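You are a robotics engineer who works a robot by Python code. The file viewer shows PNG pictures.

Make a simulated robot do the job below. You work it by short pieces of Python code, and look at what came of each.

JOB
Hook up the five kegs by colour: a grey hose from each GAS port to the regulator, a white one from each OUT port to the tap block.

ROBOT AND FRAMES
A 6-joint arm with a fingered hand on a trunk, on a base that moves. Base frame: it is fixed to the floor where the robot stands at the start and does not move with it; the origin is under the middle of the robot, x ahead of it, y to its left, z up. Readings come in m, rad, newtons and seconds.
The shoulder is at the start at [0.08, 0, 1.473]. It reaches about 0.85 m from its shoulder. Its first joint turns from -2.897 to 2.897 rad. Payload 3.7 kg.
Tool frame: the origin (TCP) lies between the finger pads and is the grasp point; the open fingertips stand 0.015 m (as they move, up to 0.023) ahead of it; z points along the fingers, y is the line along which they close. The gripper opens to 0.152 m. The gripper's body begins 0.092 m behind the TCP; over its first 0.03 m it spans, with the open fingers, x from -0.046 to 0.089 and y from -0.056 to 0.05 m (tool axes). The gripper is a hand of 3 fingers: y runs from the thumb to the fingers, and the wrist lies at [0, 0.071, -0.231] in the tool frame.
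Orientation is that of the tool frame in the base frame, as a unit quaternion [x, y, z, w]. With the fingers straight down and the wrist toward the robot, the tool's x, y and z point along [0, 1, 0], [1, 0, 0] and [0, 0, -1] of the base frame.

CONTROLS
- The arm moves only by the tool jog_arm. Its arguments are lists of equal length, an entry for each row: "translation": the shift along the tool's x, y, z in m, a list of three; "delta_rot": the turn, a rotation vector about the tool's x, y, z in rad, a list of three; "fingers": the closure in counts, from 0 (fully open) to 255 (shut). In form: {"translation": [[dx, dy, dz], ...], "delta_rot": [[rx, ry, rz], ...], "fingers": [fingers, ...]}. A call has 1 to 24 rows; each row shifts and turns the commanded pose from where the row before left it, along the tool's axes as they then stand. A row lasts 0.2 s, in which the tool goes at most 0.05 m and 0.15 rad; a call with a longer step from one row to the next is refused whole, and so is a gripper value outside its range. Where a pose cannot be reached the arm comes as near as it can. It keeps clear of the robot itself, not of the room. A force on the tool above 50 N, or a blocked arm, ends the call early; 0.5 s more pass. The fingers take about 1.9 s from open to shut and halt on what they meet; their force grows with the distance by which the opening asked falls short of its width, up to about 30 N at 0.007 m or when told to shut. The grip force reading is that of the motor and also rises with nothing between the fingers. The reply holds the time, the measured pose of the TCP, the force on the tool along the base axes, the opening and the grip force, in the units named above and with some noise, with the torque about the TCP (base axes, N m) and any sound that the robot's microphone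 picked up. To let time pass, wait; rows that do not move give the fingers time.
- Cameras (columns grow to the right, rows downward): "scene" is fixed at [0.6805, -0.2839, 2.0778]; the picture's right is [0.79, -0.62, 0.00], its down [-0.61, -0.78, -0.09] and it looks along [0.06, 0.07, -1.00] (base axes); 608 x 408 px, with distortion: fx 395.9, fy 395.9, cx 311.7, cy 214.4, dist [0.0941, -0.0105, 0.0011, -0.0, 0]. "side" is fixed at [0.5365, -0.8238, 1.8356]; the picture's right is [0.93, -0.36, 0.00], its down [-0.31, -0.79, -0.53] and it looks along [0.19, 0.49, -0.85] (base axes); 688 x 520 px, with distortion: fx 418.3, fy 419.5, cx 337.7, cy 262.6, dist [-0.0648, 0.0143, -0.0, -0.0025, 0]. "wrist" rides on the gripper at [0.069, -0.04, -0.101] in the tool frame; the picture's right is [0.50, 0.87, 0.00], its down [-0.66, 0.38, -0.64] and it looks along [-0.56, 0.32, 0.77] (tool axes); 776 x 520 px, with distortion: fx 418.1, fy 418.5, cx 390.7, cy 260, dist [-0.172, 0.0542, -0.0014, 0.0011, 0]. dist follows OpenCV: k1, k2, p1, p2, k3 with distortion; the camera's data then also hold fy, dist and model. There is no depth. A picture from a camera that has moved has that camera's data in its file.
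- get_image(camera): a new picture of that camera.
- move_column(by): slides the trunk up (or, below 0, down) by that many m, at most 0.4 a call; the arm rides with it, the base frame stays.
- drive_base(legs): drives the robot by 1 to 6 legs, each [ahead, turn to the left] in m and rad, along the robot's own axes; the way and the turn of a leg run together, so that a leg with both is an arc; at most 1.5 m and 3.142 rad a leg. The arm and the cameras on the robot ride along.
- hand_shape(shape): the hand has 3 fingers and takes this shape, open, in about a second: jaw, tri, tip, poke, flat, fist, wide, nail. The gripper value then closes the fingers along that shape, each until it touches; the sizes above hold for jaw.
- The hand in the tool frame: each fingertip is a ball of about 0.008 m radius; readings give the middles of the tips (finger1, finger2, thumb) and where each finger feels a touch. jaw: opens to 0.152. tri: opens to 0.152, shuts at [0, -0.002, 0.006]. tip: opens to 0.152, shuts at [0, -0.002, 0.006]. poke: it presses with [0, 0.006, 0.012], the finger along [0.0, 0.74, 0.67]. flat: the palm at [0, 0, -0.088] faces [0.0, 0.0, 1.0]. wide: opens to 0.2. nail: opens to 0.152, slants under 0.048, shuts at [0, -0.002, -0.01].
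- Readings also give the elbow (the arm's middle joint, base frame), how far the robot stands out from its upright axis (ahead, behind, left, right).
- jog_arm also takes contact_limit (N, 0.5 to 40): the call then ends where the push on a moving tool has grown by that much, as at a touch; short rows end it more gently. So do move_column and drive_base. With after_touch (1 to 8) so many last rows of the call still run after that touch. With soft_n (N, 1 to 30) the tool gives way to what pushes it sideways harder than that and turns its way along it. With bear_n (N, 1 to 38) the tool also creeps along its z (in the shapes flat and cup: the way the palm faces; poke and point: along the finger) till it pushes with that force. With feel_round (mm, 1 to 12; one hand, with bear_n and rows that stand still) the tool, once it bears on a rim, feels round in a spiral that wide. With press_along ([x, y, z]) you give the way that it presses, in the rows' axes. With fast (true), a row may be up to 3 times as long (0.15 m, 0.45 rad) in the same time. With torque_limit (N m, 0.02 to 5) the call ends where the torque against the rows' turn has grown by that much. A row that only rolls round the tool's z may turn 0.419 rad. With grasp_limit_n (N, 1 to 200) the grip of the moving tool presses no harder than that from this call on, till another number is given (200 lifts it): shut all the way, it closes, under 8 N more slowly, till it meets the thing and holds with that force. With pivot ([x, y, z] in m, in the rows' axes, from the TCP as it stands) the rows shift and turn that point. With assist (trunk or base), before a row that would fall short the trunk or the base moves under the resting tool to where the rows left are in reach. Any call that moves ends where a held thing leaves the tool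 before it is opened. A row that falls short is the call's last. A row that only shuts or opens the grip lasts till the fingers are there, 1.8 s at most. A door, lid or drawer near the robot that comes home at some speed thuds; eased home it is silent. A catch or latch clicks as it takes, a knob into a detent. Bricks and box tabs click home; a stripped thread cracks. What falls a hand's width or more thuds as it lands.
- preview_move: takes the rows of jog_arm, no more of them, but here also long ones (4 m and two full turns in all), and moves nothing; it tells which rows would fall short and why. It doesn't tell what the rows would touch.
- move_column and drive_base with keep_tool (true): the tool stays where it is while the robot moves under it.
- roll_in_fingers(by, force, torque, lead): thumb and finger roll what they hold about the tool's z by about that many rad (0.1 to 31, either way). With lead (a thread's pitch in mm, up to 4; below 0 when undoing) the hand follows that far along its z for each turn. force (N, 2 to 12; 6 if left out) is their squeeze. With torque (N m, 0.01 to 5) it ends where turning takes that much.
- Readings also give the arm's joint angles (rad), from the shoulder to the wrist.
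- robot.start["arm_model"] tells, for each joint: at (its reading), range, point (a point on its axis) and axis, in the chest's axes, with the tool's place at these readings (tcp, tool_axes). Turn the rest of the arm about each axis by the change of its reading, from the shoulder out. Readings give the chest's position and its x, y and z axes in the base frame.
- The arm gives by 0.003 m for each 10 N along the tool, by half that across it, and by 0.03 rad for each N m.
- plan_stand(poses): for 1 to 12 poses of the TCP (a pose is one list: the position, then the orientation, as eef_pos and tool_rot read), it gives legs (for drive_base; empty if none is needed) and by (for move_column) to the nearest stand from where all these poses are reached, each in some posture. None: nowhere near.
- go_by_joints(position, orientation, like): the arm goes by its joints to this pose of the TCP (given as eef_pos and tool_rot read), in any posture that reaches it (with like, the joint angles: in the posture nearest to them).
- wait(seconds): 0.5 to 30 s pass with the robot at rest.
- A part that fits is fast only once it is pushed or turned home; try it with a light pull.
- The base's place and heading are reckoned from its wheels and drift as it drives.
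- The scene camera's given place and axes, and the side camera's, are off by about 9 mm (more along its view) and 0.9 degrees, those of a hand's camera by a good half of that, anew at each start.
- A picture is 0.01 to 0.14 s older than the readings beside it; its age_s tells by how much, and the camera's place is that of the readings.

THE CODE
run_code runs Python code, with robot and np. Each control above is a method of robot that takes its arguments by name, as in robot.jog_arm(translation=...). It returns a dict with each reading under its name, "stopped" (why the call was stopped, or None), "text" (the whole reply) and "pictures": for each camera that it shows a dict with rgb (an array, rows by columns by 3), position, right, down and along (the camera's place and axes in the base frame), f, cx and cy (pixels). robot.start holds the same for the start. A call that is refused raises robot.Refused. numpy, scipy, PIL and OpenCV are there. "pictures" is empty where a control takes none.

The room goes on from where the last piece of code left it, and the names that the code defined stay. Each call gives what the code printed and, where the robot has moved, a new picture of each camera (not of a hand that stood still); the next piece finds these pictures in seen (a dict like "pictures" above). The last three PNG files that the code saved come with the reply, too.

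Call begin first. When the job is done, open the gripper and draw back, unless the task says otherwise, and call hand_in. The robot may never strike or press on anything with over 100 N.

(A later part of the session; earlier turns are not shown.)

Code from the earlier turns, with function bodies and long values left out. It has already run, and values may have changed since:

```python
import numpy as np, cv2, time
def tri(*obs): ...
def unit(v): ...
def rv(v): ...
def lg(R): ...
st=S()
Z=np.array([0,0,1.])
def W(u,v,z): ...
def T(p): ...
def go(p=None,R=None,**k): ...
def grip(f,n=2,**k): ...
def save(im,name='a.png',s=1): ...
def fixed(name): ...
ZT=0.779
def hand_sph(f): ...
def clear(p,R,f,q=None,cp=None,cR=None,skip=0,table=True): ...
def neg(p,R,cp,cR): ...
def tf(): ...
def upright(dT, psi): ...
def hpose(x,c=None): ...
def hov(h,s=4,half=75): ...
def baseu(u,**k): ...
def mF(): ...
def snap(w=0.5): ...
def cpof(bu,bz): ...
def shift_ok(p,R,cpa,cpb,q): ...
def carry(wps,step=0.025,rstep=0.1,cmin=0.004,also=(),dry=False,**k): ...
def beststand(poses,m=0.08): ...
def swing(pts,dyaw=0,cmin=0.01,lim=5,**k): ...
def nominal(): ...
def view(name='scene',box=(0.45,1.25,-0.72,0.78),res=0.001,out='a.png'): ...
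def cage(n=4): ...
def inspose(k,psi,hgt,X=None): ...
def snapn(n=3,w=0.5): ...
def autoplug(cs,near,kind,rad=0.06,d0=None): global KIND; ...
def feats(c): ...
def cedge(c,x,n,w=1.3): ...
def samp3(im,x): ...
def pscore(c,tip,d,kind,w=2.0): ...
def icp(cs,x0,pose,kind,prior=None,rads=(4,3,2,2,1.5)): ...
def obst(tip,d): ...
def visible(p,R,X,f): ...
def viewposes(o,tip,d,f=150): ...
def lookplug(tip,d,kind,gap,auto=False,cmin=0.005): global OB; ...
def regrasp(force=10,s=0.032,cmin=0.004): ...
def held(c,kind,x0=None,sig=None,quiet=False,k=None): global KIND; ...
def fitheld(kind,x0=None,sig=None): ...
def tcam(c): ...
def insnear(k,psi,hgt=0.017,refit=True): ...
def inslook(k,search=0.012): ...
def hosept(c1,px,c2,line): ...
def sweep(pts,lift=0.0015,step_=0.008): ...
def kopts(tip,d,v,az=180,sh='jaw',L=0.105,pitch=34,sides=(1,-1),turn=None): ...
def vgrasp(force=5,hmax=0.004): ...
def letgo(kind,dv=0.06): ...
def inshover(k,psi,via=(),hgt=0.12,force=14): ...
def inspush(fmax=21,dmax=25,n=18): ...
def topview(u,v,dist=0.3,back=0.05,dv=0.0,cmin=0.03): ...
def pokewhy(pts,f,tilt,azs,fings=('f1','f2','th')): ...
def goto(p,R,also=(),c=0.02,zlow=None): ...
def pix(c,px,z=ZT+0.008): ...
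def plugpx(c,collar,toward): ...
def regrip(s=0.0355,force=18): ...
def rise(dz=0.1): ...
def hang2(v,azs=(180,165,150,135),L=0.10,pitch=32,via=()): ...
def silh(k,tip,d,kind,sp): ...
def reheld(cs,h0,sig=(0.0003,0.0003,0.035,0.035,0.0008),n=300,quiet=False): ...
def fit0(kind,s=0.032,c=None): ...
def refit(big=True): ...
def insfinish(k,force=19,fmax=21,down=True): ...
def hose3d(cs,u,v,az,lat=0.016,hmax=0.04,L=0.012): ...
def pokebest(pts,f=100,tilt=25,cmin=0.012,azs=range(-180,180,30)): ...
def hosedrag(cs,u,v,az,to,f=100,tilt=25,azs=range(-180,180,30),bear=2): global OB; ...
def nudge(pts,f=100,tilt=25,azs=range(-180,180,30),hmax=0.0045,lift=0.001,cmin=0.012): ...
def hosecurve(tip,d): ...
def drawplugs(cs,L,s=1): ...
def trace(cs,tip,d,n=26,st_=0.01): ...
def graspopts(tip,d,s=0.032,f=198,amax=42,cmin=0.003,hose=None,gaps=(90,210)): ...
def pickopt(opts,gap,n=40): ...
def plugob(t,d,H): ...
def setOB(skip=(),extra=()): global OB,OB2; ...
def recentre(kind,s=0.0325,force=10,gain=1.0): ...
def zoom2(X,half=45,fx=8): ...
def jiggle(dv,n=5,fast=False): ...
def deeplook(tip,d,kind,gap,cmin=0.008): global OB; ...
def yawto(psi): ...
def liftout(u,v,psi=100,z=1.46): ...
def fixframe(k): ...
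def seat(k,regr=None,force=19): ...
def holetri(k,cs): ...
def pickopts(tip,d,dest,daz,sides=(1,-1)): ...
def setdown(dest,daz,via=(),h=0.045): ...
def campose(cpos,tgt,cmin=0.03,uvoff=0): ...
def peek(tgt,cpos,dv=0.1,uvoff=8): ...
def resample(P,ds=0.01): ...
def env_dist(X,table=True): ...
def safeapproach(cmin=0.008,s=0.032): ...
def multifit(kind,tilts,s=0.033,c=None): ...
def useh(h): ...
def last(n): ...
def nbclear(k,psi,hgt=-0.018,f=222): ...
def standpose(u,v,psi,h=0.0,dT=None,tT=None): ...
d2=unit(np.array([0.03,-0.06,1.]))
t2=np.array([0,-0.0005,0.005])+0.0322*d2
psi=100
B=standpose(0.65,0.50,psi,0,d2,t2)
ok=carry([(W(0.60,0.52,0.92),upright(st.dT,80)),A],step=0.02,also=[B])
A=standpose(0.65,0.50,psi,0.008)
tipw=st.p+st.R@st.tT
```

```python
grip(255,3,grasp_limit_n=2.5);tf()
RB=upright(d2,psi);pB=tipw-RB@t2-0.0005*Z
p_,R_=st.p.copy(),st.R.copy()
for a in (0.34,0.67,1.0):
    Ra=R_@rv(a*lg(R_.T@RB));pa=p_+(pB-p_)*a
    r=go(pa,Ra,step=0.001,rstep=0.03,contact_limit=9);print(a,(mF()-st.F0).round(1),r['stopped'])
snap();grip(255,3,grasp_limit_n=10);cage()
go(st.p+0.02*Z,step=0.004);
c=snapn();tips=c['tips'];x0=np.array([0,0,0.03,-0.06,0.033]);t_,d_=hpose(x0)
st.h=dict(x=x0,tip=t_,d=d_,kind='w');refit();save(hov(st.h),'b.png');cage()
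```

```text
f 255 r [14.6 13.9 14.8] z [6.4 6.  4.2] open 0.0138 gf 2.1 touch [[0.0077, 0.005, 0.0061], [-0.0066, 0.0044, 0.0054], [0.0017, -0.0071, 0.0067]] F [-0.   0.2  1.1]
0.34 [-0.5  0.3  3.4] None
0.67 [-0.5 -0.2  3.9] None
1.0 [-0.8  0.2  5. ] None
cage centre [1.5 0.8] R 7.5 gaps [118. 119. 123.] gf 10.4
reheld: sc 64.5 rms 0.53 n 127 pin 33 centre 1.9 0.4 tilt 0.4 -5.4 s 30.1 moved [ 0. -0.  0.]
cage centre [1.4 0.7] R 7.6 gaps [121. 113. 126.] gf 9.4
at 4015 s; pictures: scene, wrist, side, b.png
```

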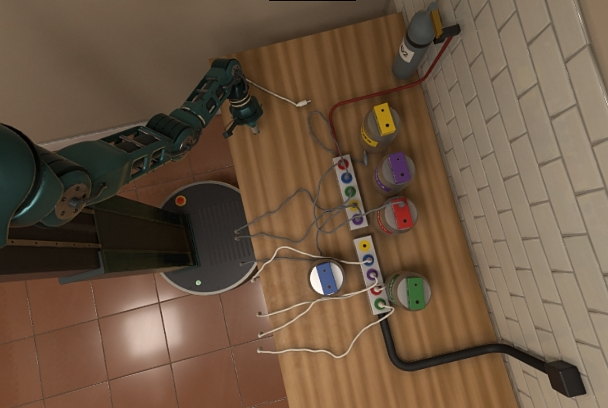

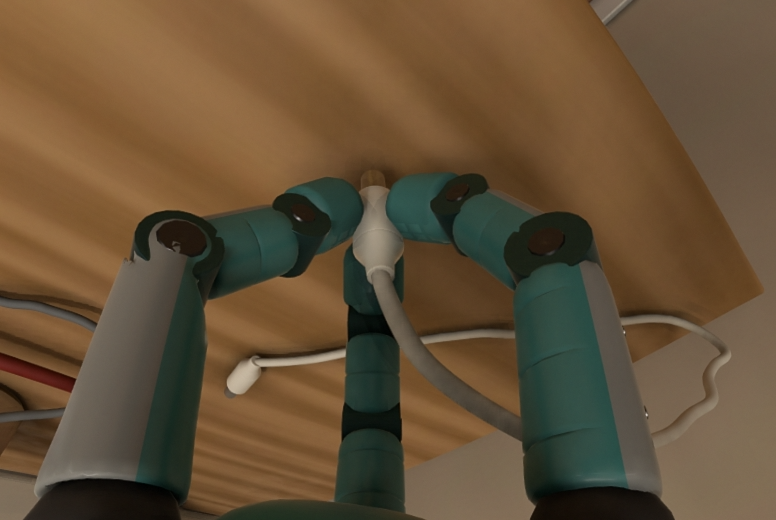

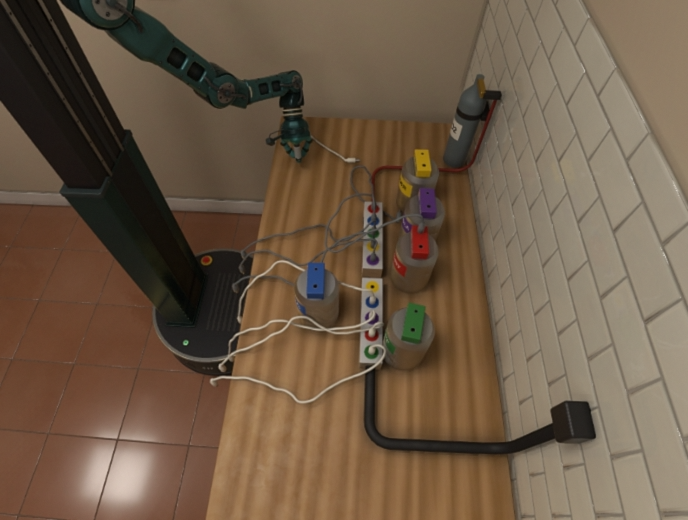

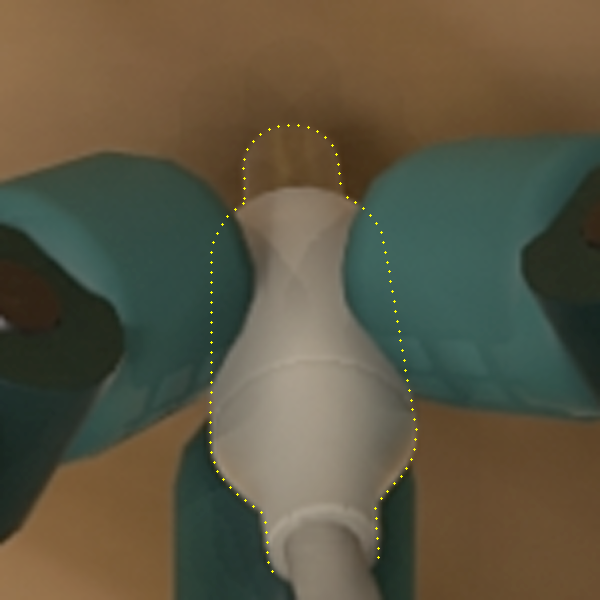

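```python
R=upright(st.dT,100)
ok=carry([(W(0.66,0.52,0.95),R),(W(0.68,0.52,1.05),R)],step=0.025);print(ok)
nominal();baseu(0.08,keep_tool=True)
swing([W(0.69,0.52,1.2),W(0.69,0.51,1.35),W(0.66,0.48,1.46)],sp=0.025,lim=5)
snap(1.5);tf();view('side',(0.3,1.25,-0.5,0.78))
```

```text
Traceback (most recent call last):
  File "code338", line 2, in <module>
    ok=carry([(W(0.66,0.52,0.95),R),(W(0.68,0.52,1.05),R)],step=0.025);print(ok)
Exception: carry out of reach at 8 of 10: [0.676 0.52  1.03 ] [-0.8319  0.5177  1.4675 -0.6356 -2.2655 -1.2674]
at 4015 s; pictures: none, as the robot has not moved
```

```python
ok=carry([(W(0.65,0.51,0.92),R)],step=0.025);print(ok)
nominal();baseu(0.08,keep_tool=True) if shift_ok(st.p,st.R,st.cp,cpof(0.08,st.cp[2]),st.q) is not None else print('no shift')
print(T(st.cp))
swing([W(0.68,0.52,1.1),W(0.69,0.51,1.35),W(0.66,0.48,1.46)],sp=0.025,lim=5)
snap(1.5);tf()
```

```text
stand -> [0.242 0.237 1.472]
True
no shift
[0.2421 0.237  1.4718]
Traceback (most recent call last):
  File "code339", line 4, in <module>
    swing([W(0.68,0.52,1.1),W(0.69,0.51,1.35),W(0.66,0.48,1.46)],sp=0.025,lim=5)
    ~~~~~^^^^^^^^^^^^^^^^^^^^^^^^^^^^^^^^^^^^^^^^^^^^^^^^^^^^^^^^^^^^^^^^^^^^^^^
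Exception: swing out of reach at [0.6871 0.5129 1.2763]
at 4018 s; pictures: scene, wrist, side
```

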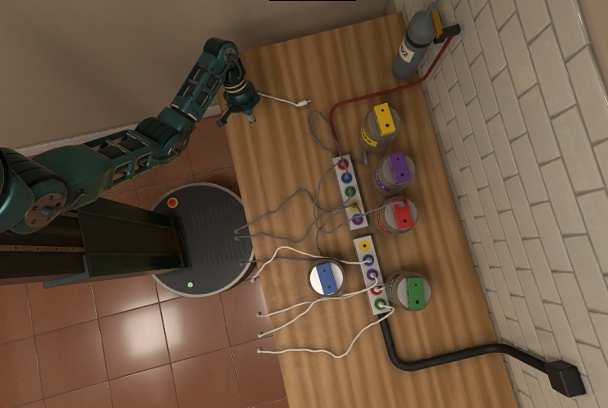

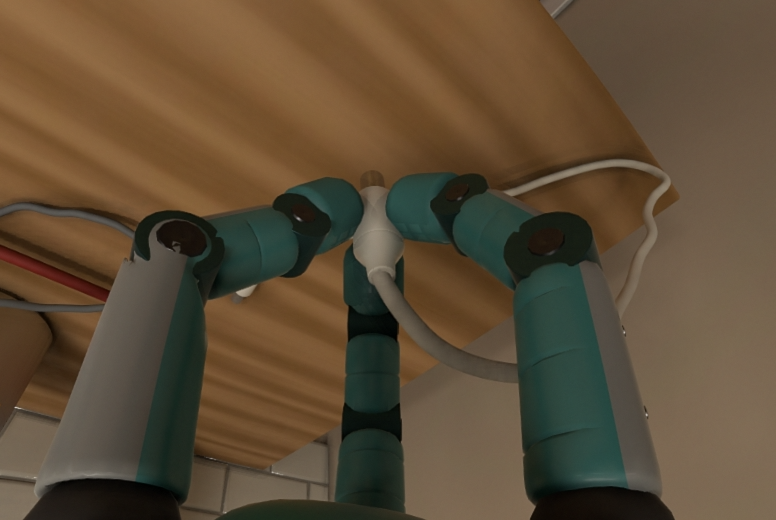

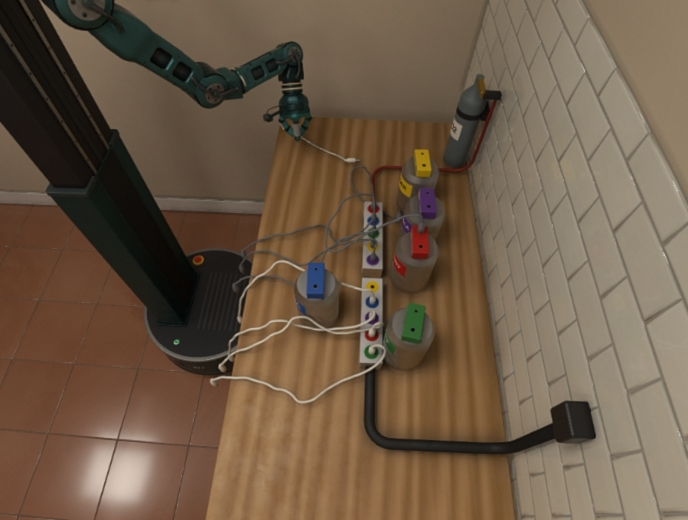

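```python
swing([W(0.66,0.51,1.08)],sp=0.025,lim=5)
for bu in (0.0,0.04,0.08,0.12):
    if shift_ok(st.p,st.R,st.cp,cpof(bu,st.cp[2]),st.q) is not None: baseu(bu,keep_tool=True);break
print(T(st.cp))
swing([W(0.68,0.51,1.3),W(0.66,0.48,1.46)],sp=0.025,lim=5)
snap(1.5);tf()
```

```text
swing end [0.658 0.509 1.08 ] tilt 44.0 q [-0.84  0.07  2.15 -0.6  -1.81 -0.97] F [-1.   0.3  0. ]
[0.0053 0.2397 1.4731]
swing end [0.659 0.48  1.46 ] tilt 64.0 q [-0.52  1.04  1.82 -0.71 -1.86 -1.46] F [ 0.2 -0.4 -0.7]
  f 255 r [15.6 12.  11.6] z [6.  4.6 5.3] open 0.0124 gf 10.5 touch [[0.0079, 0.0052, 0.0054], [-0.0048, 0.0051, 0.0049], [0.0008, -0.0055, 0.006]] F [-0.1 -0.1 -0.5]
at 4049 s; pictures: scene, wrist, side
```

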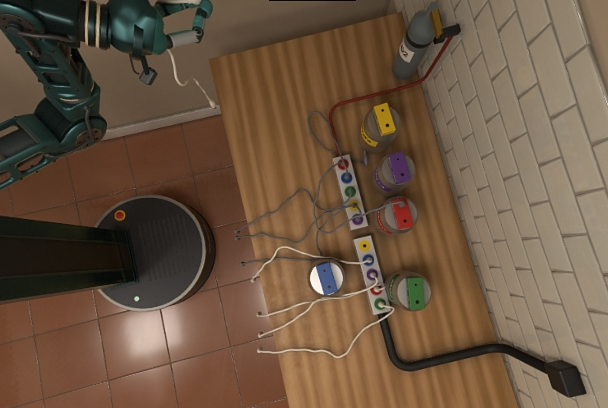

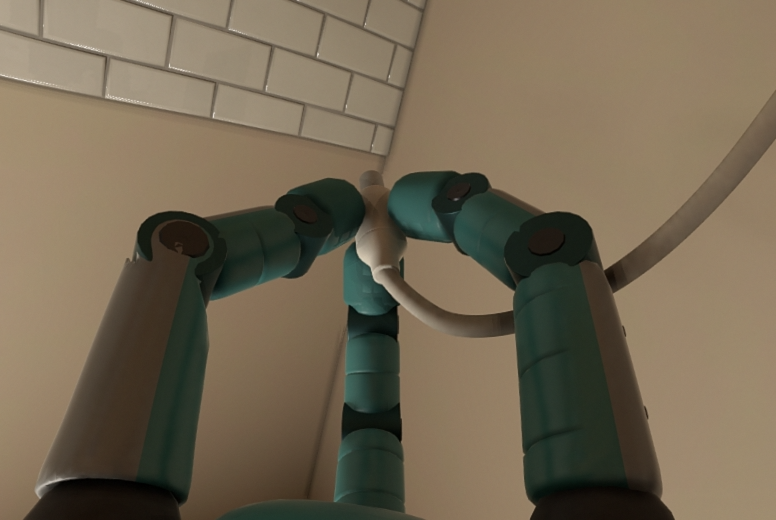

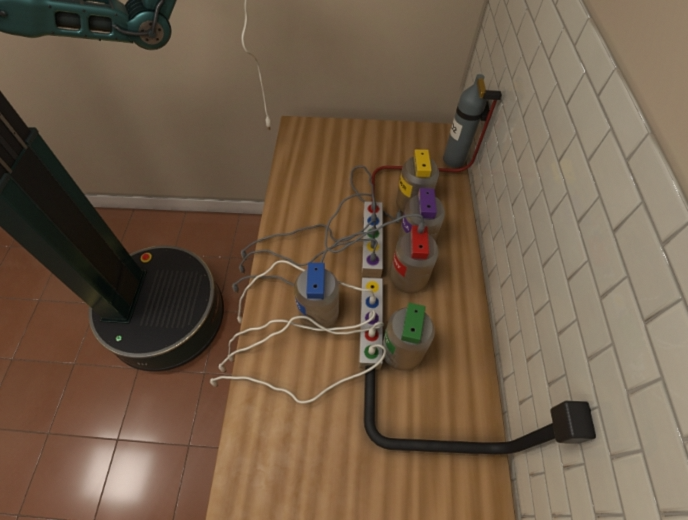

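```python
refit()
for psi in (110,120,128,135): print(psi,nbclear('Tyellow',psi),'env %.1f %s'%(1000*clear(*inspose('Tyellow',psi,-0.016),222,skip=1)[0],clear(*inspose('Tyellow',psi,-0.016),222,skip=1)[1]))
baseu(-0.15)
swing([W(0.50,0.36,1.46),W(0.50,0.26,1.44)],dyaw=yawto(128),sp=0.025,lim=5)
swing([W(0.51,0.25,1.27)],sp=0.02,lim=5)
snap(2.0);tf()
```

```text
reheld: sc 50.9 rms 0.45 n 110 pin 32 centre 1.9 1.3 tilt -1.0 -7.7 s 30.9 moved [ 0.1 -0.  -0. ]
110 [(np.float64(1.2), 'Tblue'), (np.float64(31.2), 'Tpurple')] env 10.4 kegR
120 [(np.float64(6.6), 'Tblue'), (np.float64(39.8), 'Tpurple')] env 14.2 kegR
128 [(np.float64(11.1), 'Tblue'), (np.float64(39.5), 'Rpurple')] env 18.4 kegR
135 [(np.float64(15.0), 'Tblue'), (np.float64(35.2), 'Rpurple')] env 21.7 kegR
swing end [0.505 0.26  1.436] tilt 36.0 q [-0.14  1.14  1.78 -0.58 -1.88 -2.44] F [ 0.9 -0.3 -0.1]
swing end [0.51 0.25 1.27] tilt 8.0 q [-0.1   1.05  1.33 -0.52 -1.84 -2.4 ] F [ 0.2 -0.8 -1.5]
  f 255 r [15.9 11.1 11.2] z [5.9 5.3 5. ] open 0.0121 gf 10.3 touch [[0.0085, 0.0045, 0.0051], [-0.0049, 0.0033, 0.0055], [0.0014, -0.0071, 0.0055]] F [-0.1 -0.1 -0.2]
at 4079 s; pictures: scene, wrist, side
```

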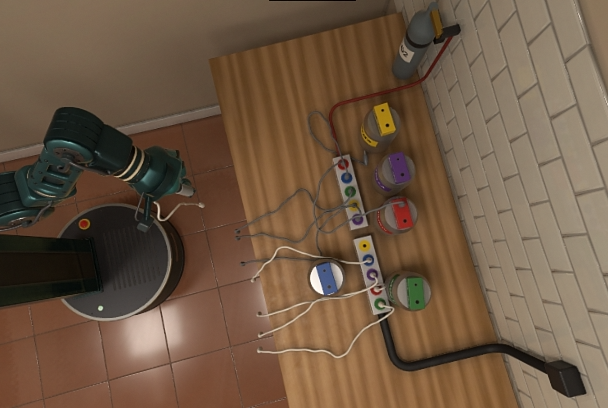

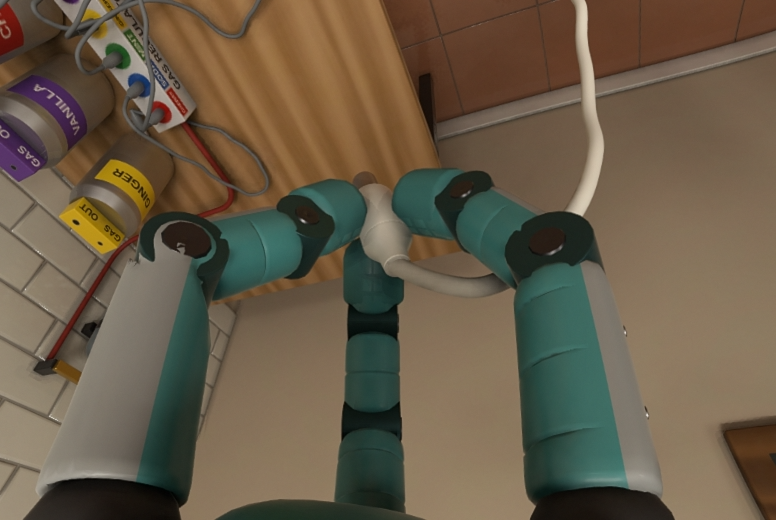

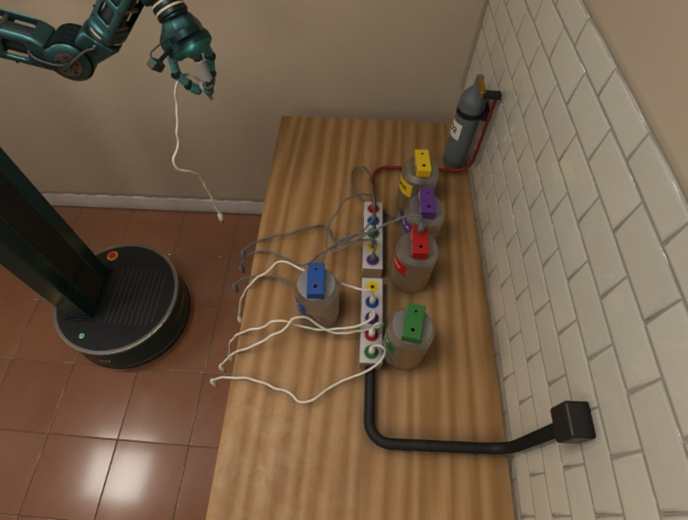

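```python
snap(2.0);sc_,sd_=fixed('scene'),fixed('side')
Xb=tri((sc_,(204,206)),(sd_,(221,220)));print(T(Xb[0]),Xb[1])
save(zoom2(Xb[0]),'a.png') if isinstance(zoom2(Xb[0]),np.ndarray) else None
```

```text
[0.4153 0.2804 0.7487] 0.001606437624497769
at 4091 s; pictures: scene, wrist, side, a.png
```

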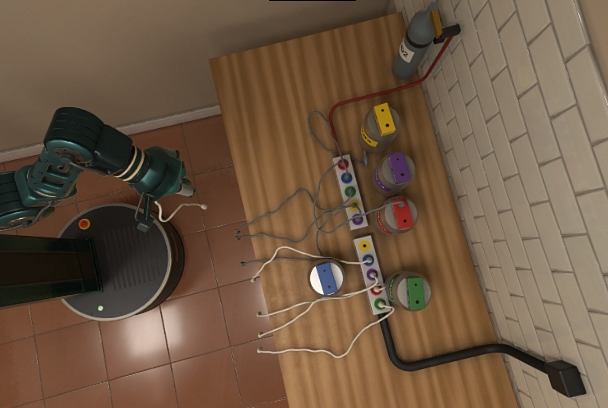

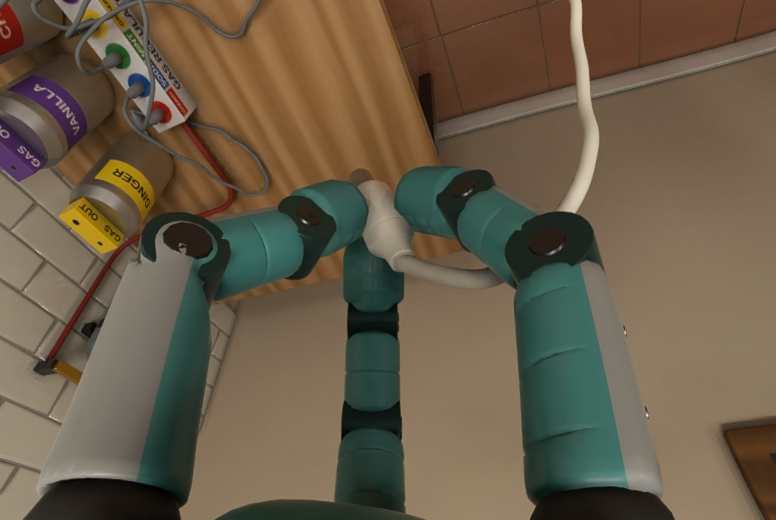

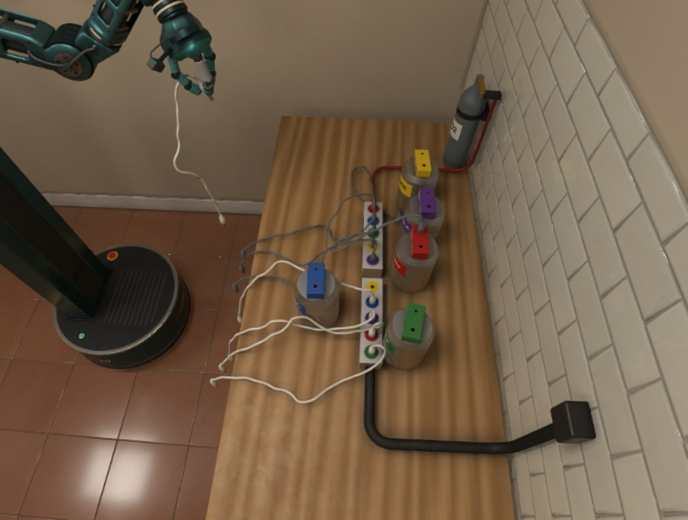

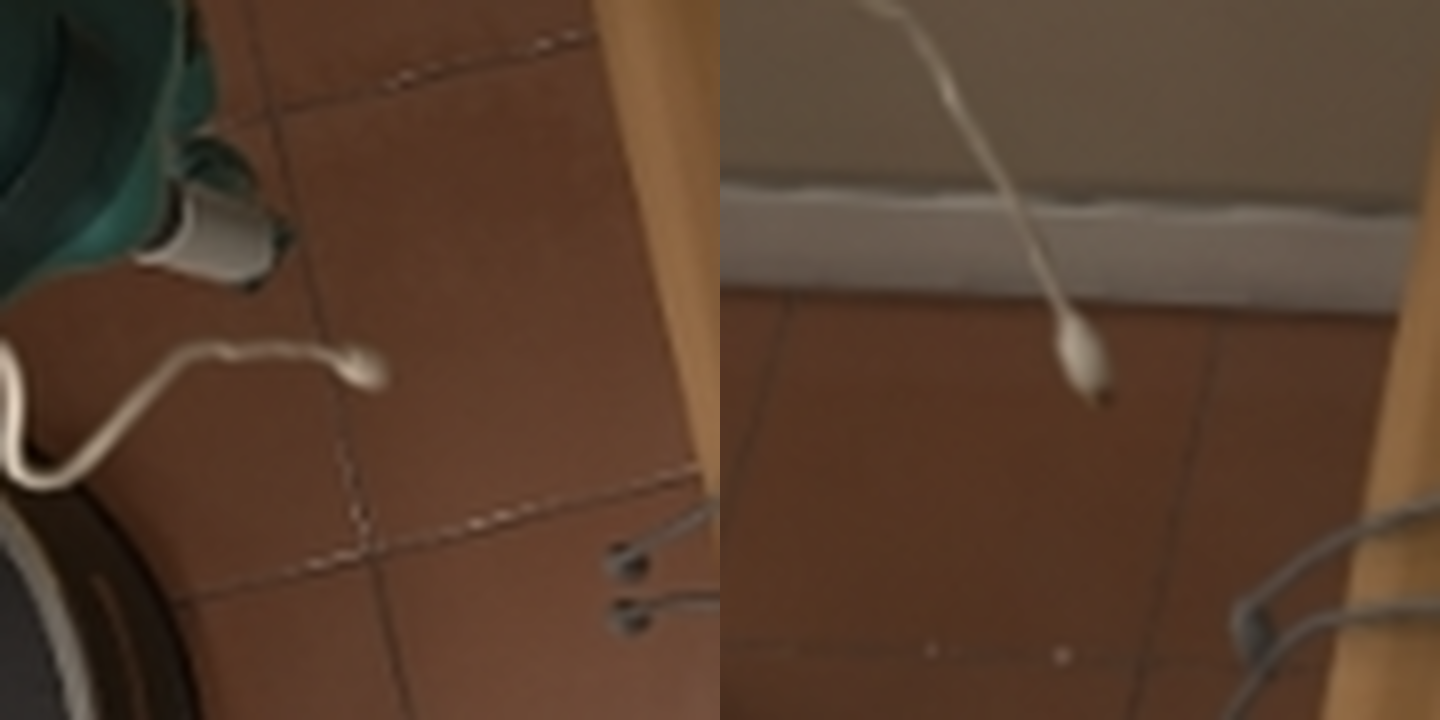

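```python
grip(255,2,grasp_limit_n=14)
R=upright(unit(np.array([-0.05,-0.15,1.])),130)
swing([W(0.53,0.235,1.16)],sp=0.025,lim=5)
ok=carry([(W(0.645,0.205,1.15),R),(W(0.76,0.125,1.04),R)],step=0.025,also=[inspose('Tyellow',130,0.03)])
print(ok);snap(0.3);tf();refit();save(hov(st.h),'b.png');view('side',(0.3,1.25,-0.5,0.78))
```

```text
swing end [0.531 0.233 1.161] tilt 0.0 q [-0.06  1.06  0.88 -0.48 -1.57 -2.26] F [-0.2  0.4 -0.6]
  stand -> [-0.05   0.241  1.473]
  stand -> [0.04  0.241 1.472]
  stand -> [0.238 0.239 1.472]
  stand -> [0.356 0.238 1.472]
True
Traceback (most recent call last):
  File "code343", line 5, in <module>
    print(ok);snap(0.3);tf();refit();save(hov(st.h),'b.png');view('side',(0.3,1.25,-0.5,0.78))
              ~~~~^^^^^
Refused: 0.3 is not a number from 0.5 to 30
at 4119 s; pictures: scene, wrist, side
```

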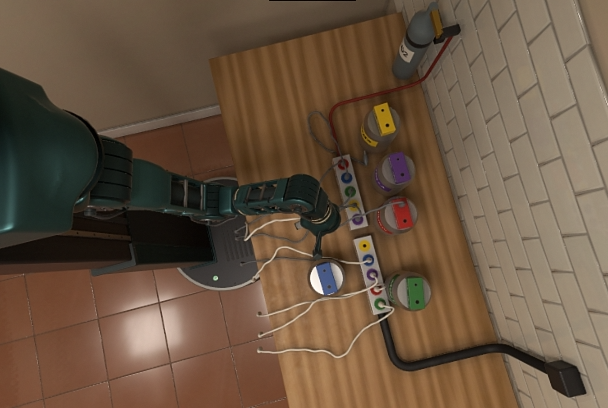

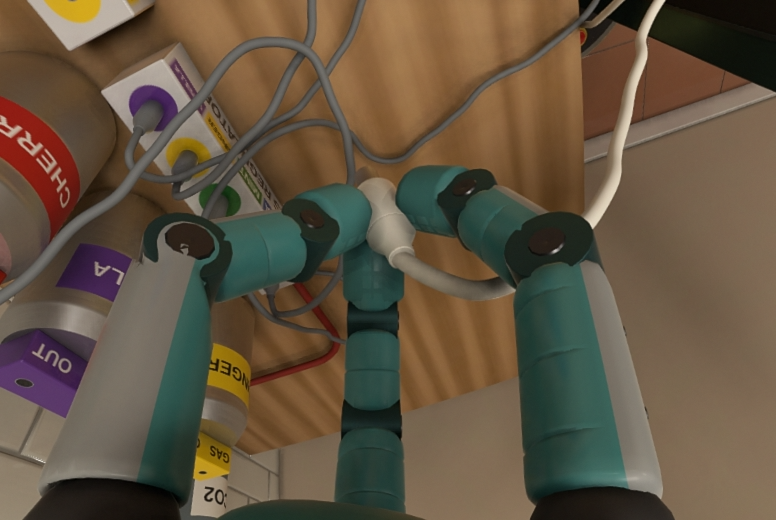

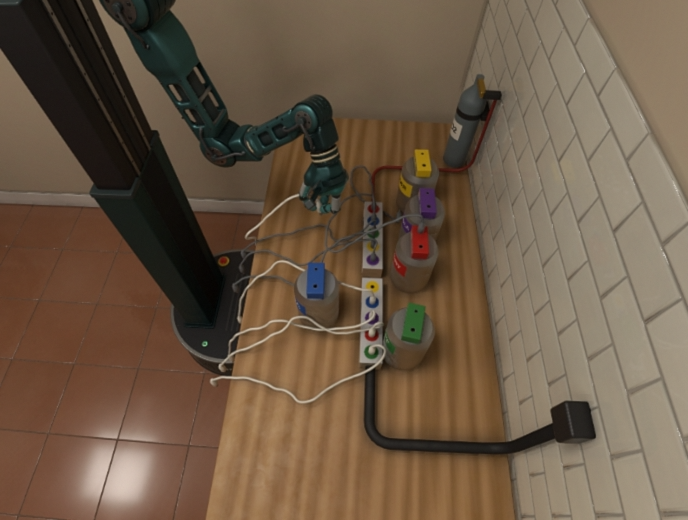

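```python
cage();tf()
c=snapn()
L=multifit('w',[(-10,-20),(-5,-12),(-15,-25),(0,-20),(-20,-15)],0.031,c)
print(L if not isinstance(L,list) else len(L))
```

```text
cage centre [4.3 2.4] R 7.3 gaps [147. 147.  66.] gf 14.0
  f 255 r [17.3  9.4  8.8] z [8.2 4.9 3.8] open 0.0105 gf 14.0 touch [[0.0107, 0.0058, 0.0062], [-0.0032, 0.0035, 0.0051], [0.0001, -0.0045, 0.0046]] F [ 0.2 -0.1 -0.5]
reheld: sc 58.6 rms 0.43 n 104 pin 21 centre 4.5 3.5 tilt -7.2 -12.9 s 35.5 moved [-0.  0.  0.]
reheld: sc 58.8 rms 0.45 n 105 pin 21 centre 4.5 3.5 tilt -7.2 -13.0 s 35.5 moved [ 0.1 -0.  -0. ]
reheld: sc 53.1 rms 0.50 n 93 pin 14 centre 4.5 3.3 tilt -7.8 -13.4 s 35.4 moved [2.3 2.1 1. ]
reheld: sc 58.7 rms 0.45 n 106 pin 21 centre 4.5 3.5 tilt -7.2 -13.0 s 35.5 moved [-0.  0.  0.]
reheld: sc 58.2 rms 0.46 n 105 pin 21 centre 4.5 3.5 tilt -7.2 -13.0 s 35.5 moved [1.6 1.2 0.4]
5
at 4122 s; pictures: scene, wrist, side
```

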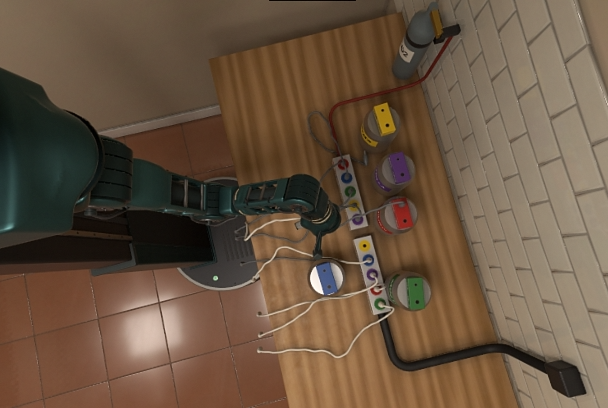

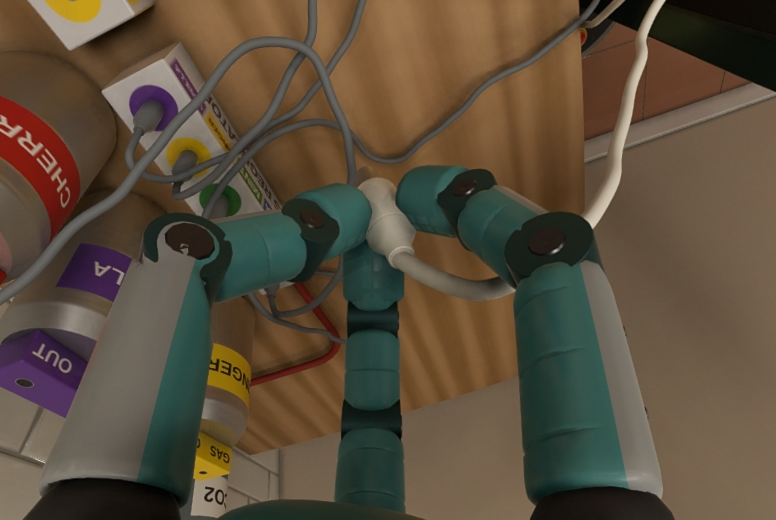

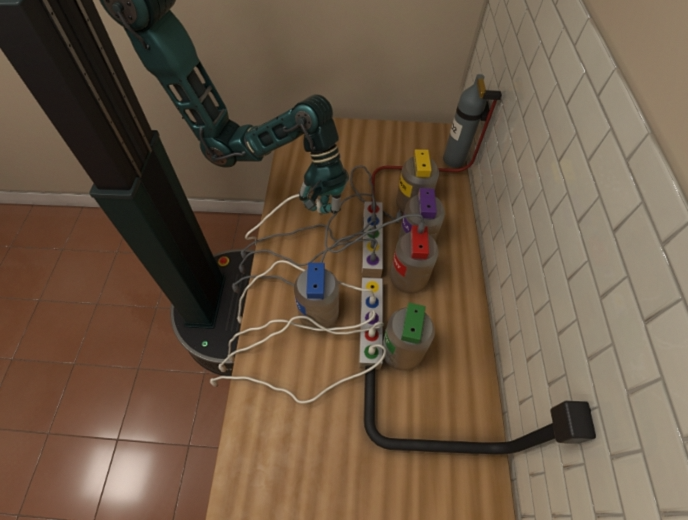

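```python
print(type(L[0]), L[0].keys() if isinstance(L[0],dict) else '')
useh(L[1] if isinstance(L[1],dict) else L[1][1])
grip(255,2,grasp_limit_n=8);refit(False);cage()
for psi in (120,128,135,142): 
    cl=clear(*inspose('Tyellow',psi,-0.016),222,skip=1);b=beststand([inspose('Tyellow',psi,-0.045),inspose('Tyellow',psi,0.06)],0.06)
    print(psi,nbclear('Tyellow',psi),'env %.1f %s'%(1000*cl[0],cl[1]),None if b is None else (b[0],T(b[1])))
save(hov(st.h),'b.png')
```

```text
<class 'dict'> dict_keys(['x', 'tip', 'd', 'k', 'kind', 'v', 'D'])
reheld: sc 59.5 rms 0.54 n 114 pin 26 centre 4.5 3.6 tilt -6.6 -13.7 s 36.1 moved [ 0.2 -0.4  0.6]
cage centre [4.2 2.8] R 7.3 gaps [140. 145.  75.] gf 5.5
120 [(np.float64(10.1), 'Tblue'), (np.float64(43.5), 'Tpurple')] env 5.5 kegR (np.float64(0.26503996789775175), array([0.47  , 0.2365, 1.473 ]))
128 [(np.float64(15.1), 'Tblue'), (np.float64(43.3), 'Rpurple')] env 6.5 kegR (np.float64(0.23264110853824063), array([0.4   , 0.2373, 1.42  ]))
135 [(np.float64(19.4), 'Tblue'), (np.float64(38.8), 'Rpurple')] env 8.6 kegR (np.float64(0.13688373525602546), array([0.44  , 0.2369, 1.473 ]))
142 [(np.float64(21.4), 'Tblue'), (np.float64(34.4), 'Rpurple')] env 10.6 headR (np.float64(-0.03464878138728095), array([0.36  , 0.2377, 1.37  ]))
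at 4130 s; pictures: scene, wrist, side, b.png
```

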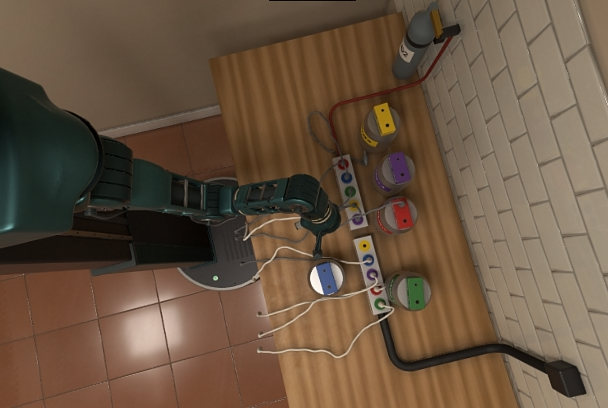

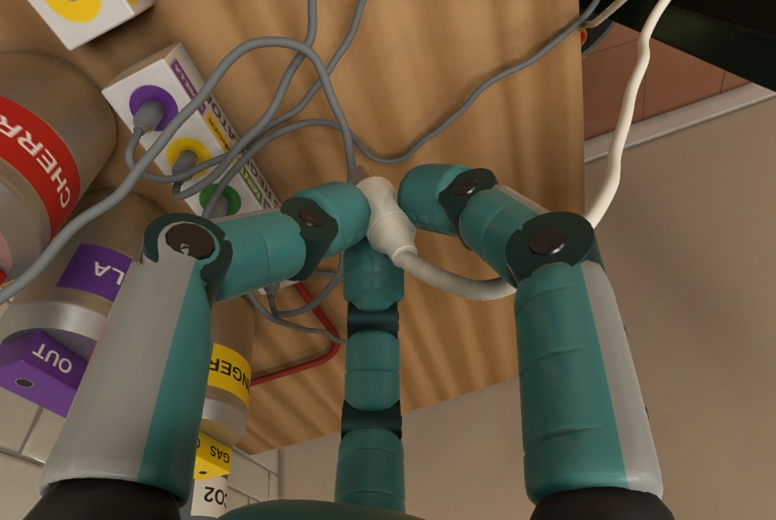

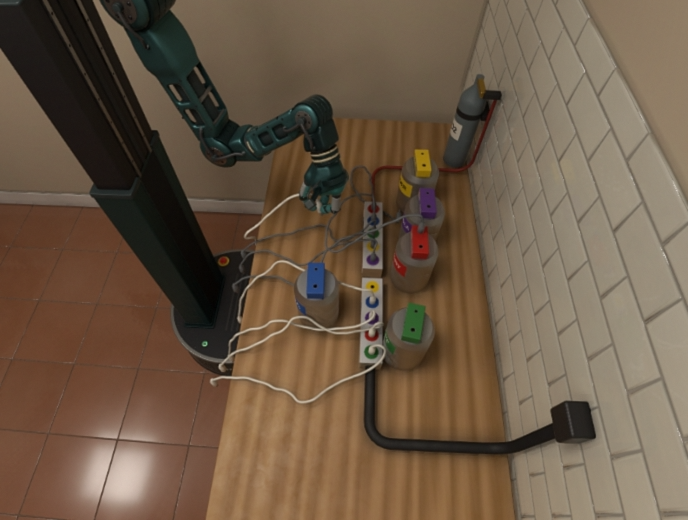

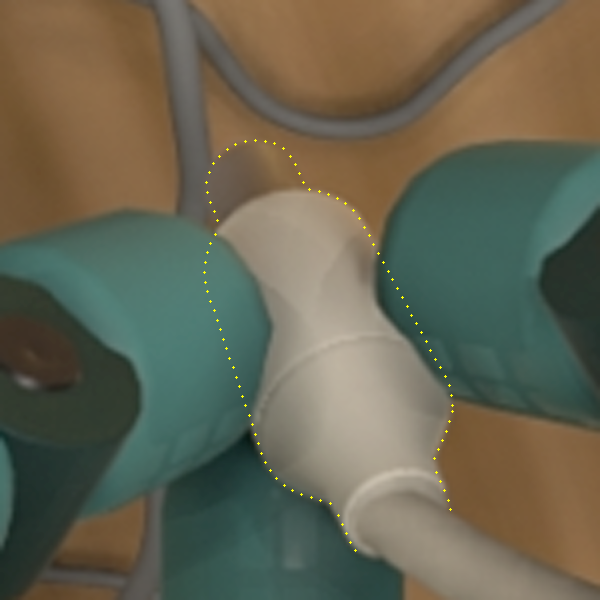

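```python
def standgrip(u,v,psi,via=(),s=0.0335,d2=unit(np.array([0.06,0.0,1.])),z=None,force=10):
    z=ZT if z is None else z
    t2=np.array([0,-0.0005,0.005])+s*d2
    A=standpose(u,v,psi,z-ZT+0.012);B=standpose(u,v,psi,z-ZT,d2,t2)
    if not carry(list(via)+[A],step=0.025,also=[B]): return False
    refit(False);A=standpose(u,v,psi,z-ZT+0.008);go(*A,step=0.005);snap();st.F0=mF()
    r=go(A[0]-0.016*Z,A[1],step=0.001,contact_limit=1.5);snap();tipw=st.p+st.R@st.tT;print('tip',T(tipw).round(4),(mF()-st.F0).round(1))
    if not r['stopped']: return False
    grip(255,3,grasp_limit_n=2.5);tf()
    RB=upright(d2,psi);pB=tipw-RB@t2-0.0005*Z;p_,R_=st.p.copy(),st.R.copy()
    for a in (0.34,0.67,1.0):
        r=go(p_+(pB-p_)*a,R_@rv(a*lg(R_.T@RB)),step=0.001,rstep=0.03,contact_limit=9);print(a,(mF()-st.F0).round(1),r['stopped'])
    snap();st.tipw=tipw;st.d2=d2;st.s2=s;tf();return True
def standend(force=10,up=0.02):
    grip(255,3,grasp_limit_n=force);cage();go(st.p+up*Z,step=0.004);d2=st.d2
    x0=np.array([0,0,np.arctan2(d2[0],d2[2]),np.arctan2(d2[1],d2[2]),st.s2]);t_,d_=hpose(x0)
    st.h=dict(x=x0,tip=t_,d=d_,kind=st.h['kind']);refit();cage();return hov(st.h)
R=upright(st.dT,125)
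ok=standgrip(0.70,0.325,125,via=[(W(0.72,0.27,0.93),R)]);print(ok)
```

```text
reheld: sc 59.1 rms 0.60 n 116 pin 29 centre 4.6 3.6 tilt -7.8 -15.9 s 36.7 moved [-0.6 -1.5  0.1]
STOPPED: stopped in row 10: the force on the tool changed by as much as was asked; t
tip [0.6998 0.3242 0.7796] [0.4 0.9 1.2]
  f 255 r [17.6 11.7  9.7] z [8. 6. 5.] open 0.0085 gf 2.9 touch [[0.0109, 0.0055, 0.0065], [-0.0027, 0.0038, 0.0067], [0.0016, -0.0043, 0.0061]] F [-0.3 -0.1  0.9]
0.34 [-0.9  1.   4.2] None
0.67 [-1.1  1.4  7.8] None
1.0 [-0.7  0.9  8.1] None
  f 255 r [17.7 11.2 10.9] z [6.7 4.7 6.2] open 0.0088 gf 2.6 touch [[0.0096, 0.0061, 0.0071], [-0.0042, 0.0044, 0.0065], [0.0019, -0.0036, 0.0071]] F [-1.7  0.5  7.9]
True
at 4154 s; pictures: scene, wrist, side
```

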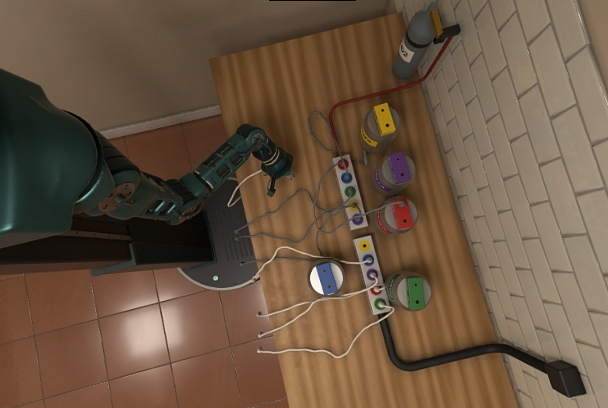

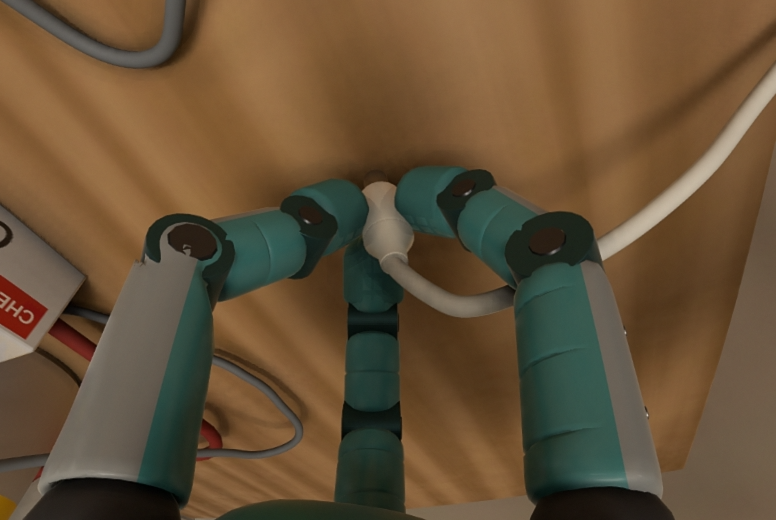

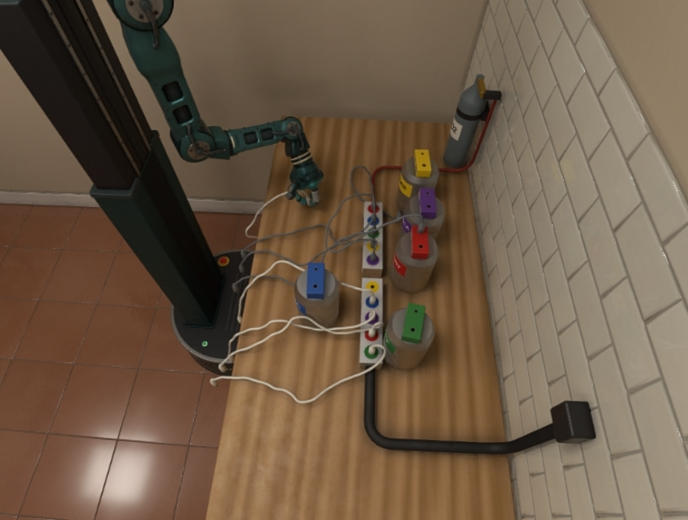

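```python
grip(230,3,grasp_limit_n=200);tf();snap()
grip(255,4,grasp_limit_n=5);tf()
im=standend(9);save(im,'b.png');tf()
```

```text
f 230 r [14.9 15.7 14.9] z [5.3 6.4 4.8] open 0.0166 gf 5.4 touch [[0.008, 0.0055, 0.0042], [-0.0083, 0.0038, 0.0064], [-0.002, -0.0095, 0.0087]] F [-0.3 -0.   0.1]
  f 255 r [14.6 16.8 14.9] z [6.2 6.3 4.8] open 0.0162 gf 3.9 touch [[0.0078, 0.006, 0.0041], [-0.007, 0.0039, 0.0054], [-0.0021, -0.0095, 0.0095]] F [-0.5  0.1 -0.1]
cage centre [0.8 0.1] R 9.5 gaps [150. 114.  96.] gf 5.7
reheld: sc 9.7 rms 0.44 n 51 pin 1 centre -0.4 0.7 tilt 1.3 14.8 s 34.6 moved [ 0.  -0.6 -0.3]
cage centre [0.2 0.1] R 9.2 gaps [141. 117. 102.] gf 6.1
  f 255 r [14.6 15.6 14. ] z [6.2 6.5 4.9] open 0.0154 gf 6.1 touch [[0.0069, 0.0057, 0.0046], [-0.0084, 0.004, 0.006], [-0.0016, -0.0084, 0.0073]] F [-0.6  0.3 -0.4]
at 4169 s; pictures: scene, wrist, side, b.png
```

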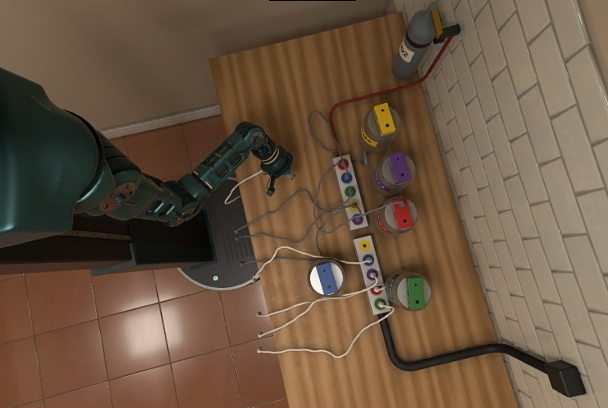

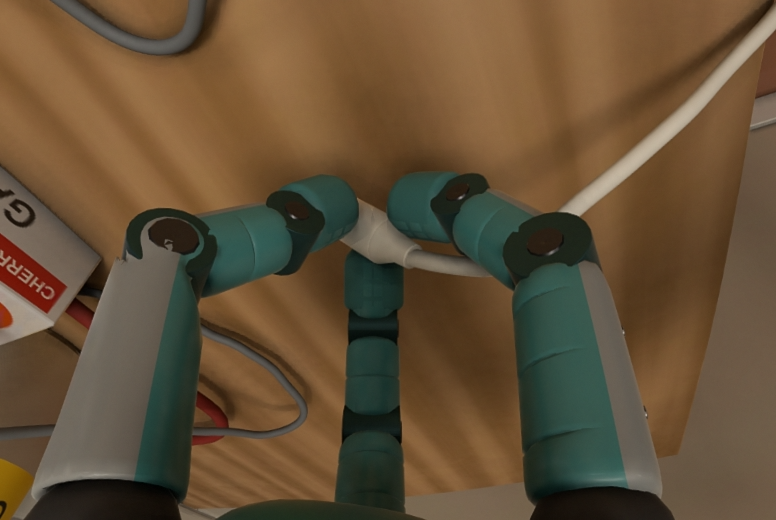

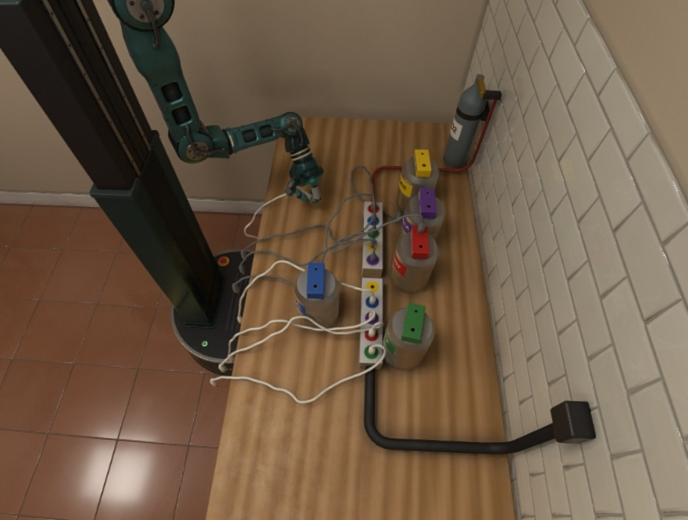

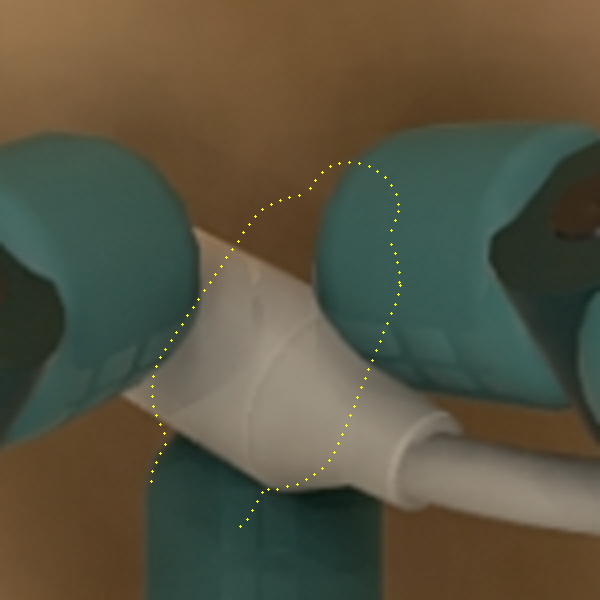

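```python
c=snapn()
L=multifit('w',[(-20,-40),(-30,-35),(-10,-45),(-35,-25),(-25,-50),(-40,-35)],0.033,c)
L.sort(key=lambda h:-h['v']);save(np.hstack([hov(h,s=3,half=90) for h in L[:3]]),'b.png');useh(L[0]);print(st.q)
```

```text
reheld: sc 50.5 rms 0.99 n 88 pin 0 centre -0.2 0.2 tilt -28.8 -35.6 s 33.2 moved [-0.   0.1 -0. ]
reheld: sc 50.4 rms 0.95 n 87 pin 0 centre -0.2 0.3 tilt -28.8 -35.4 s 33.3 moved [-0.1  0.1  0.1]
reheld: sc 50.4 rms 0.61 n 72 pin 7 centre -0.9 3.5 tilt -23.8 -47.5 s 39.7 moved [-1.1 -0.6  0.4]
reheld: sc 50.8 rms 0.91 n 88 pin 0 centre -0.3 0.4 tilt -28.7 -35.9 s 33.6 moved [-0.  -0.   0.1]
reheld: sc 51.4 rms 0.59 n 73 pin 5 centre -0.9 3.5 tilt -24.5 -48.1 s 39.8 moved [-0.   0.2  0.1]
reheld: sc 50.8 rms 0.98 n 88 pin 0 centre -0.2 0.2 tilt -28.8 -35.5 s 33.2 moved [ 0.1  0.  -0.1]
[-0.579 -0.106  1.56  -0.707 -1.41  -1.494]
at 4169 s; pictures: scene, wrist, side, b.png
```

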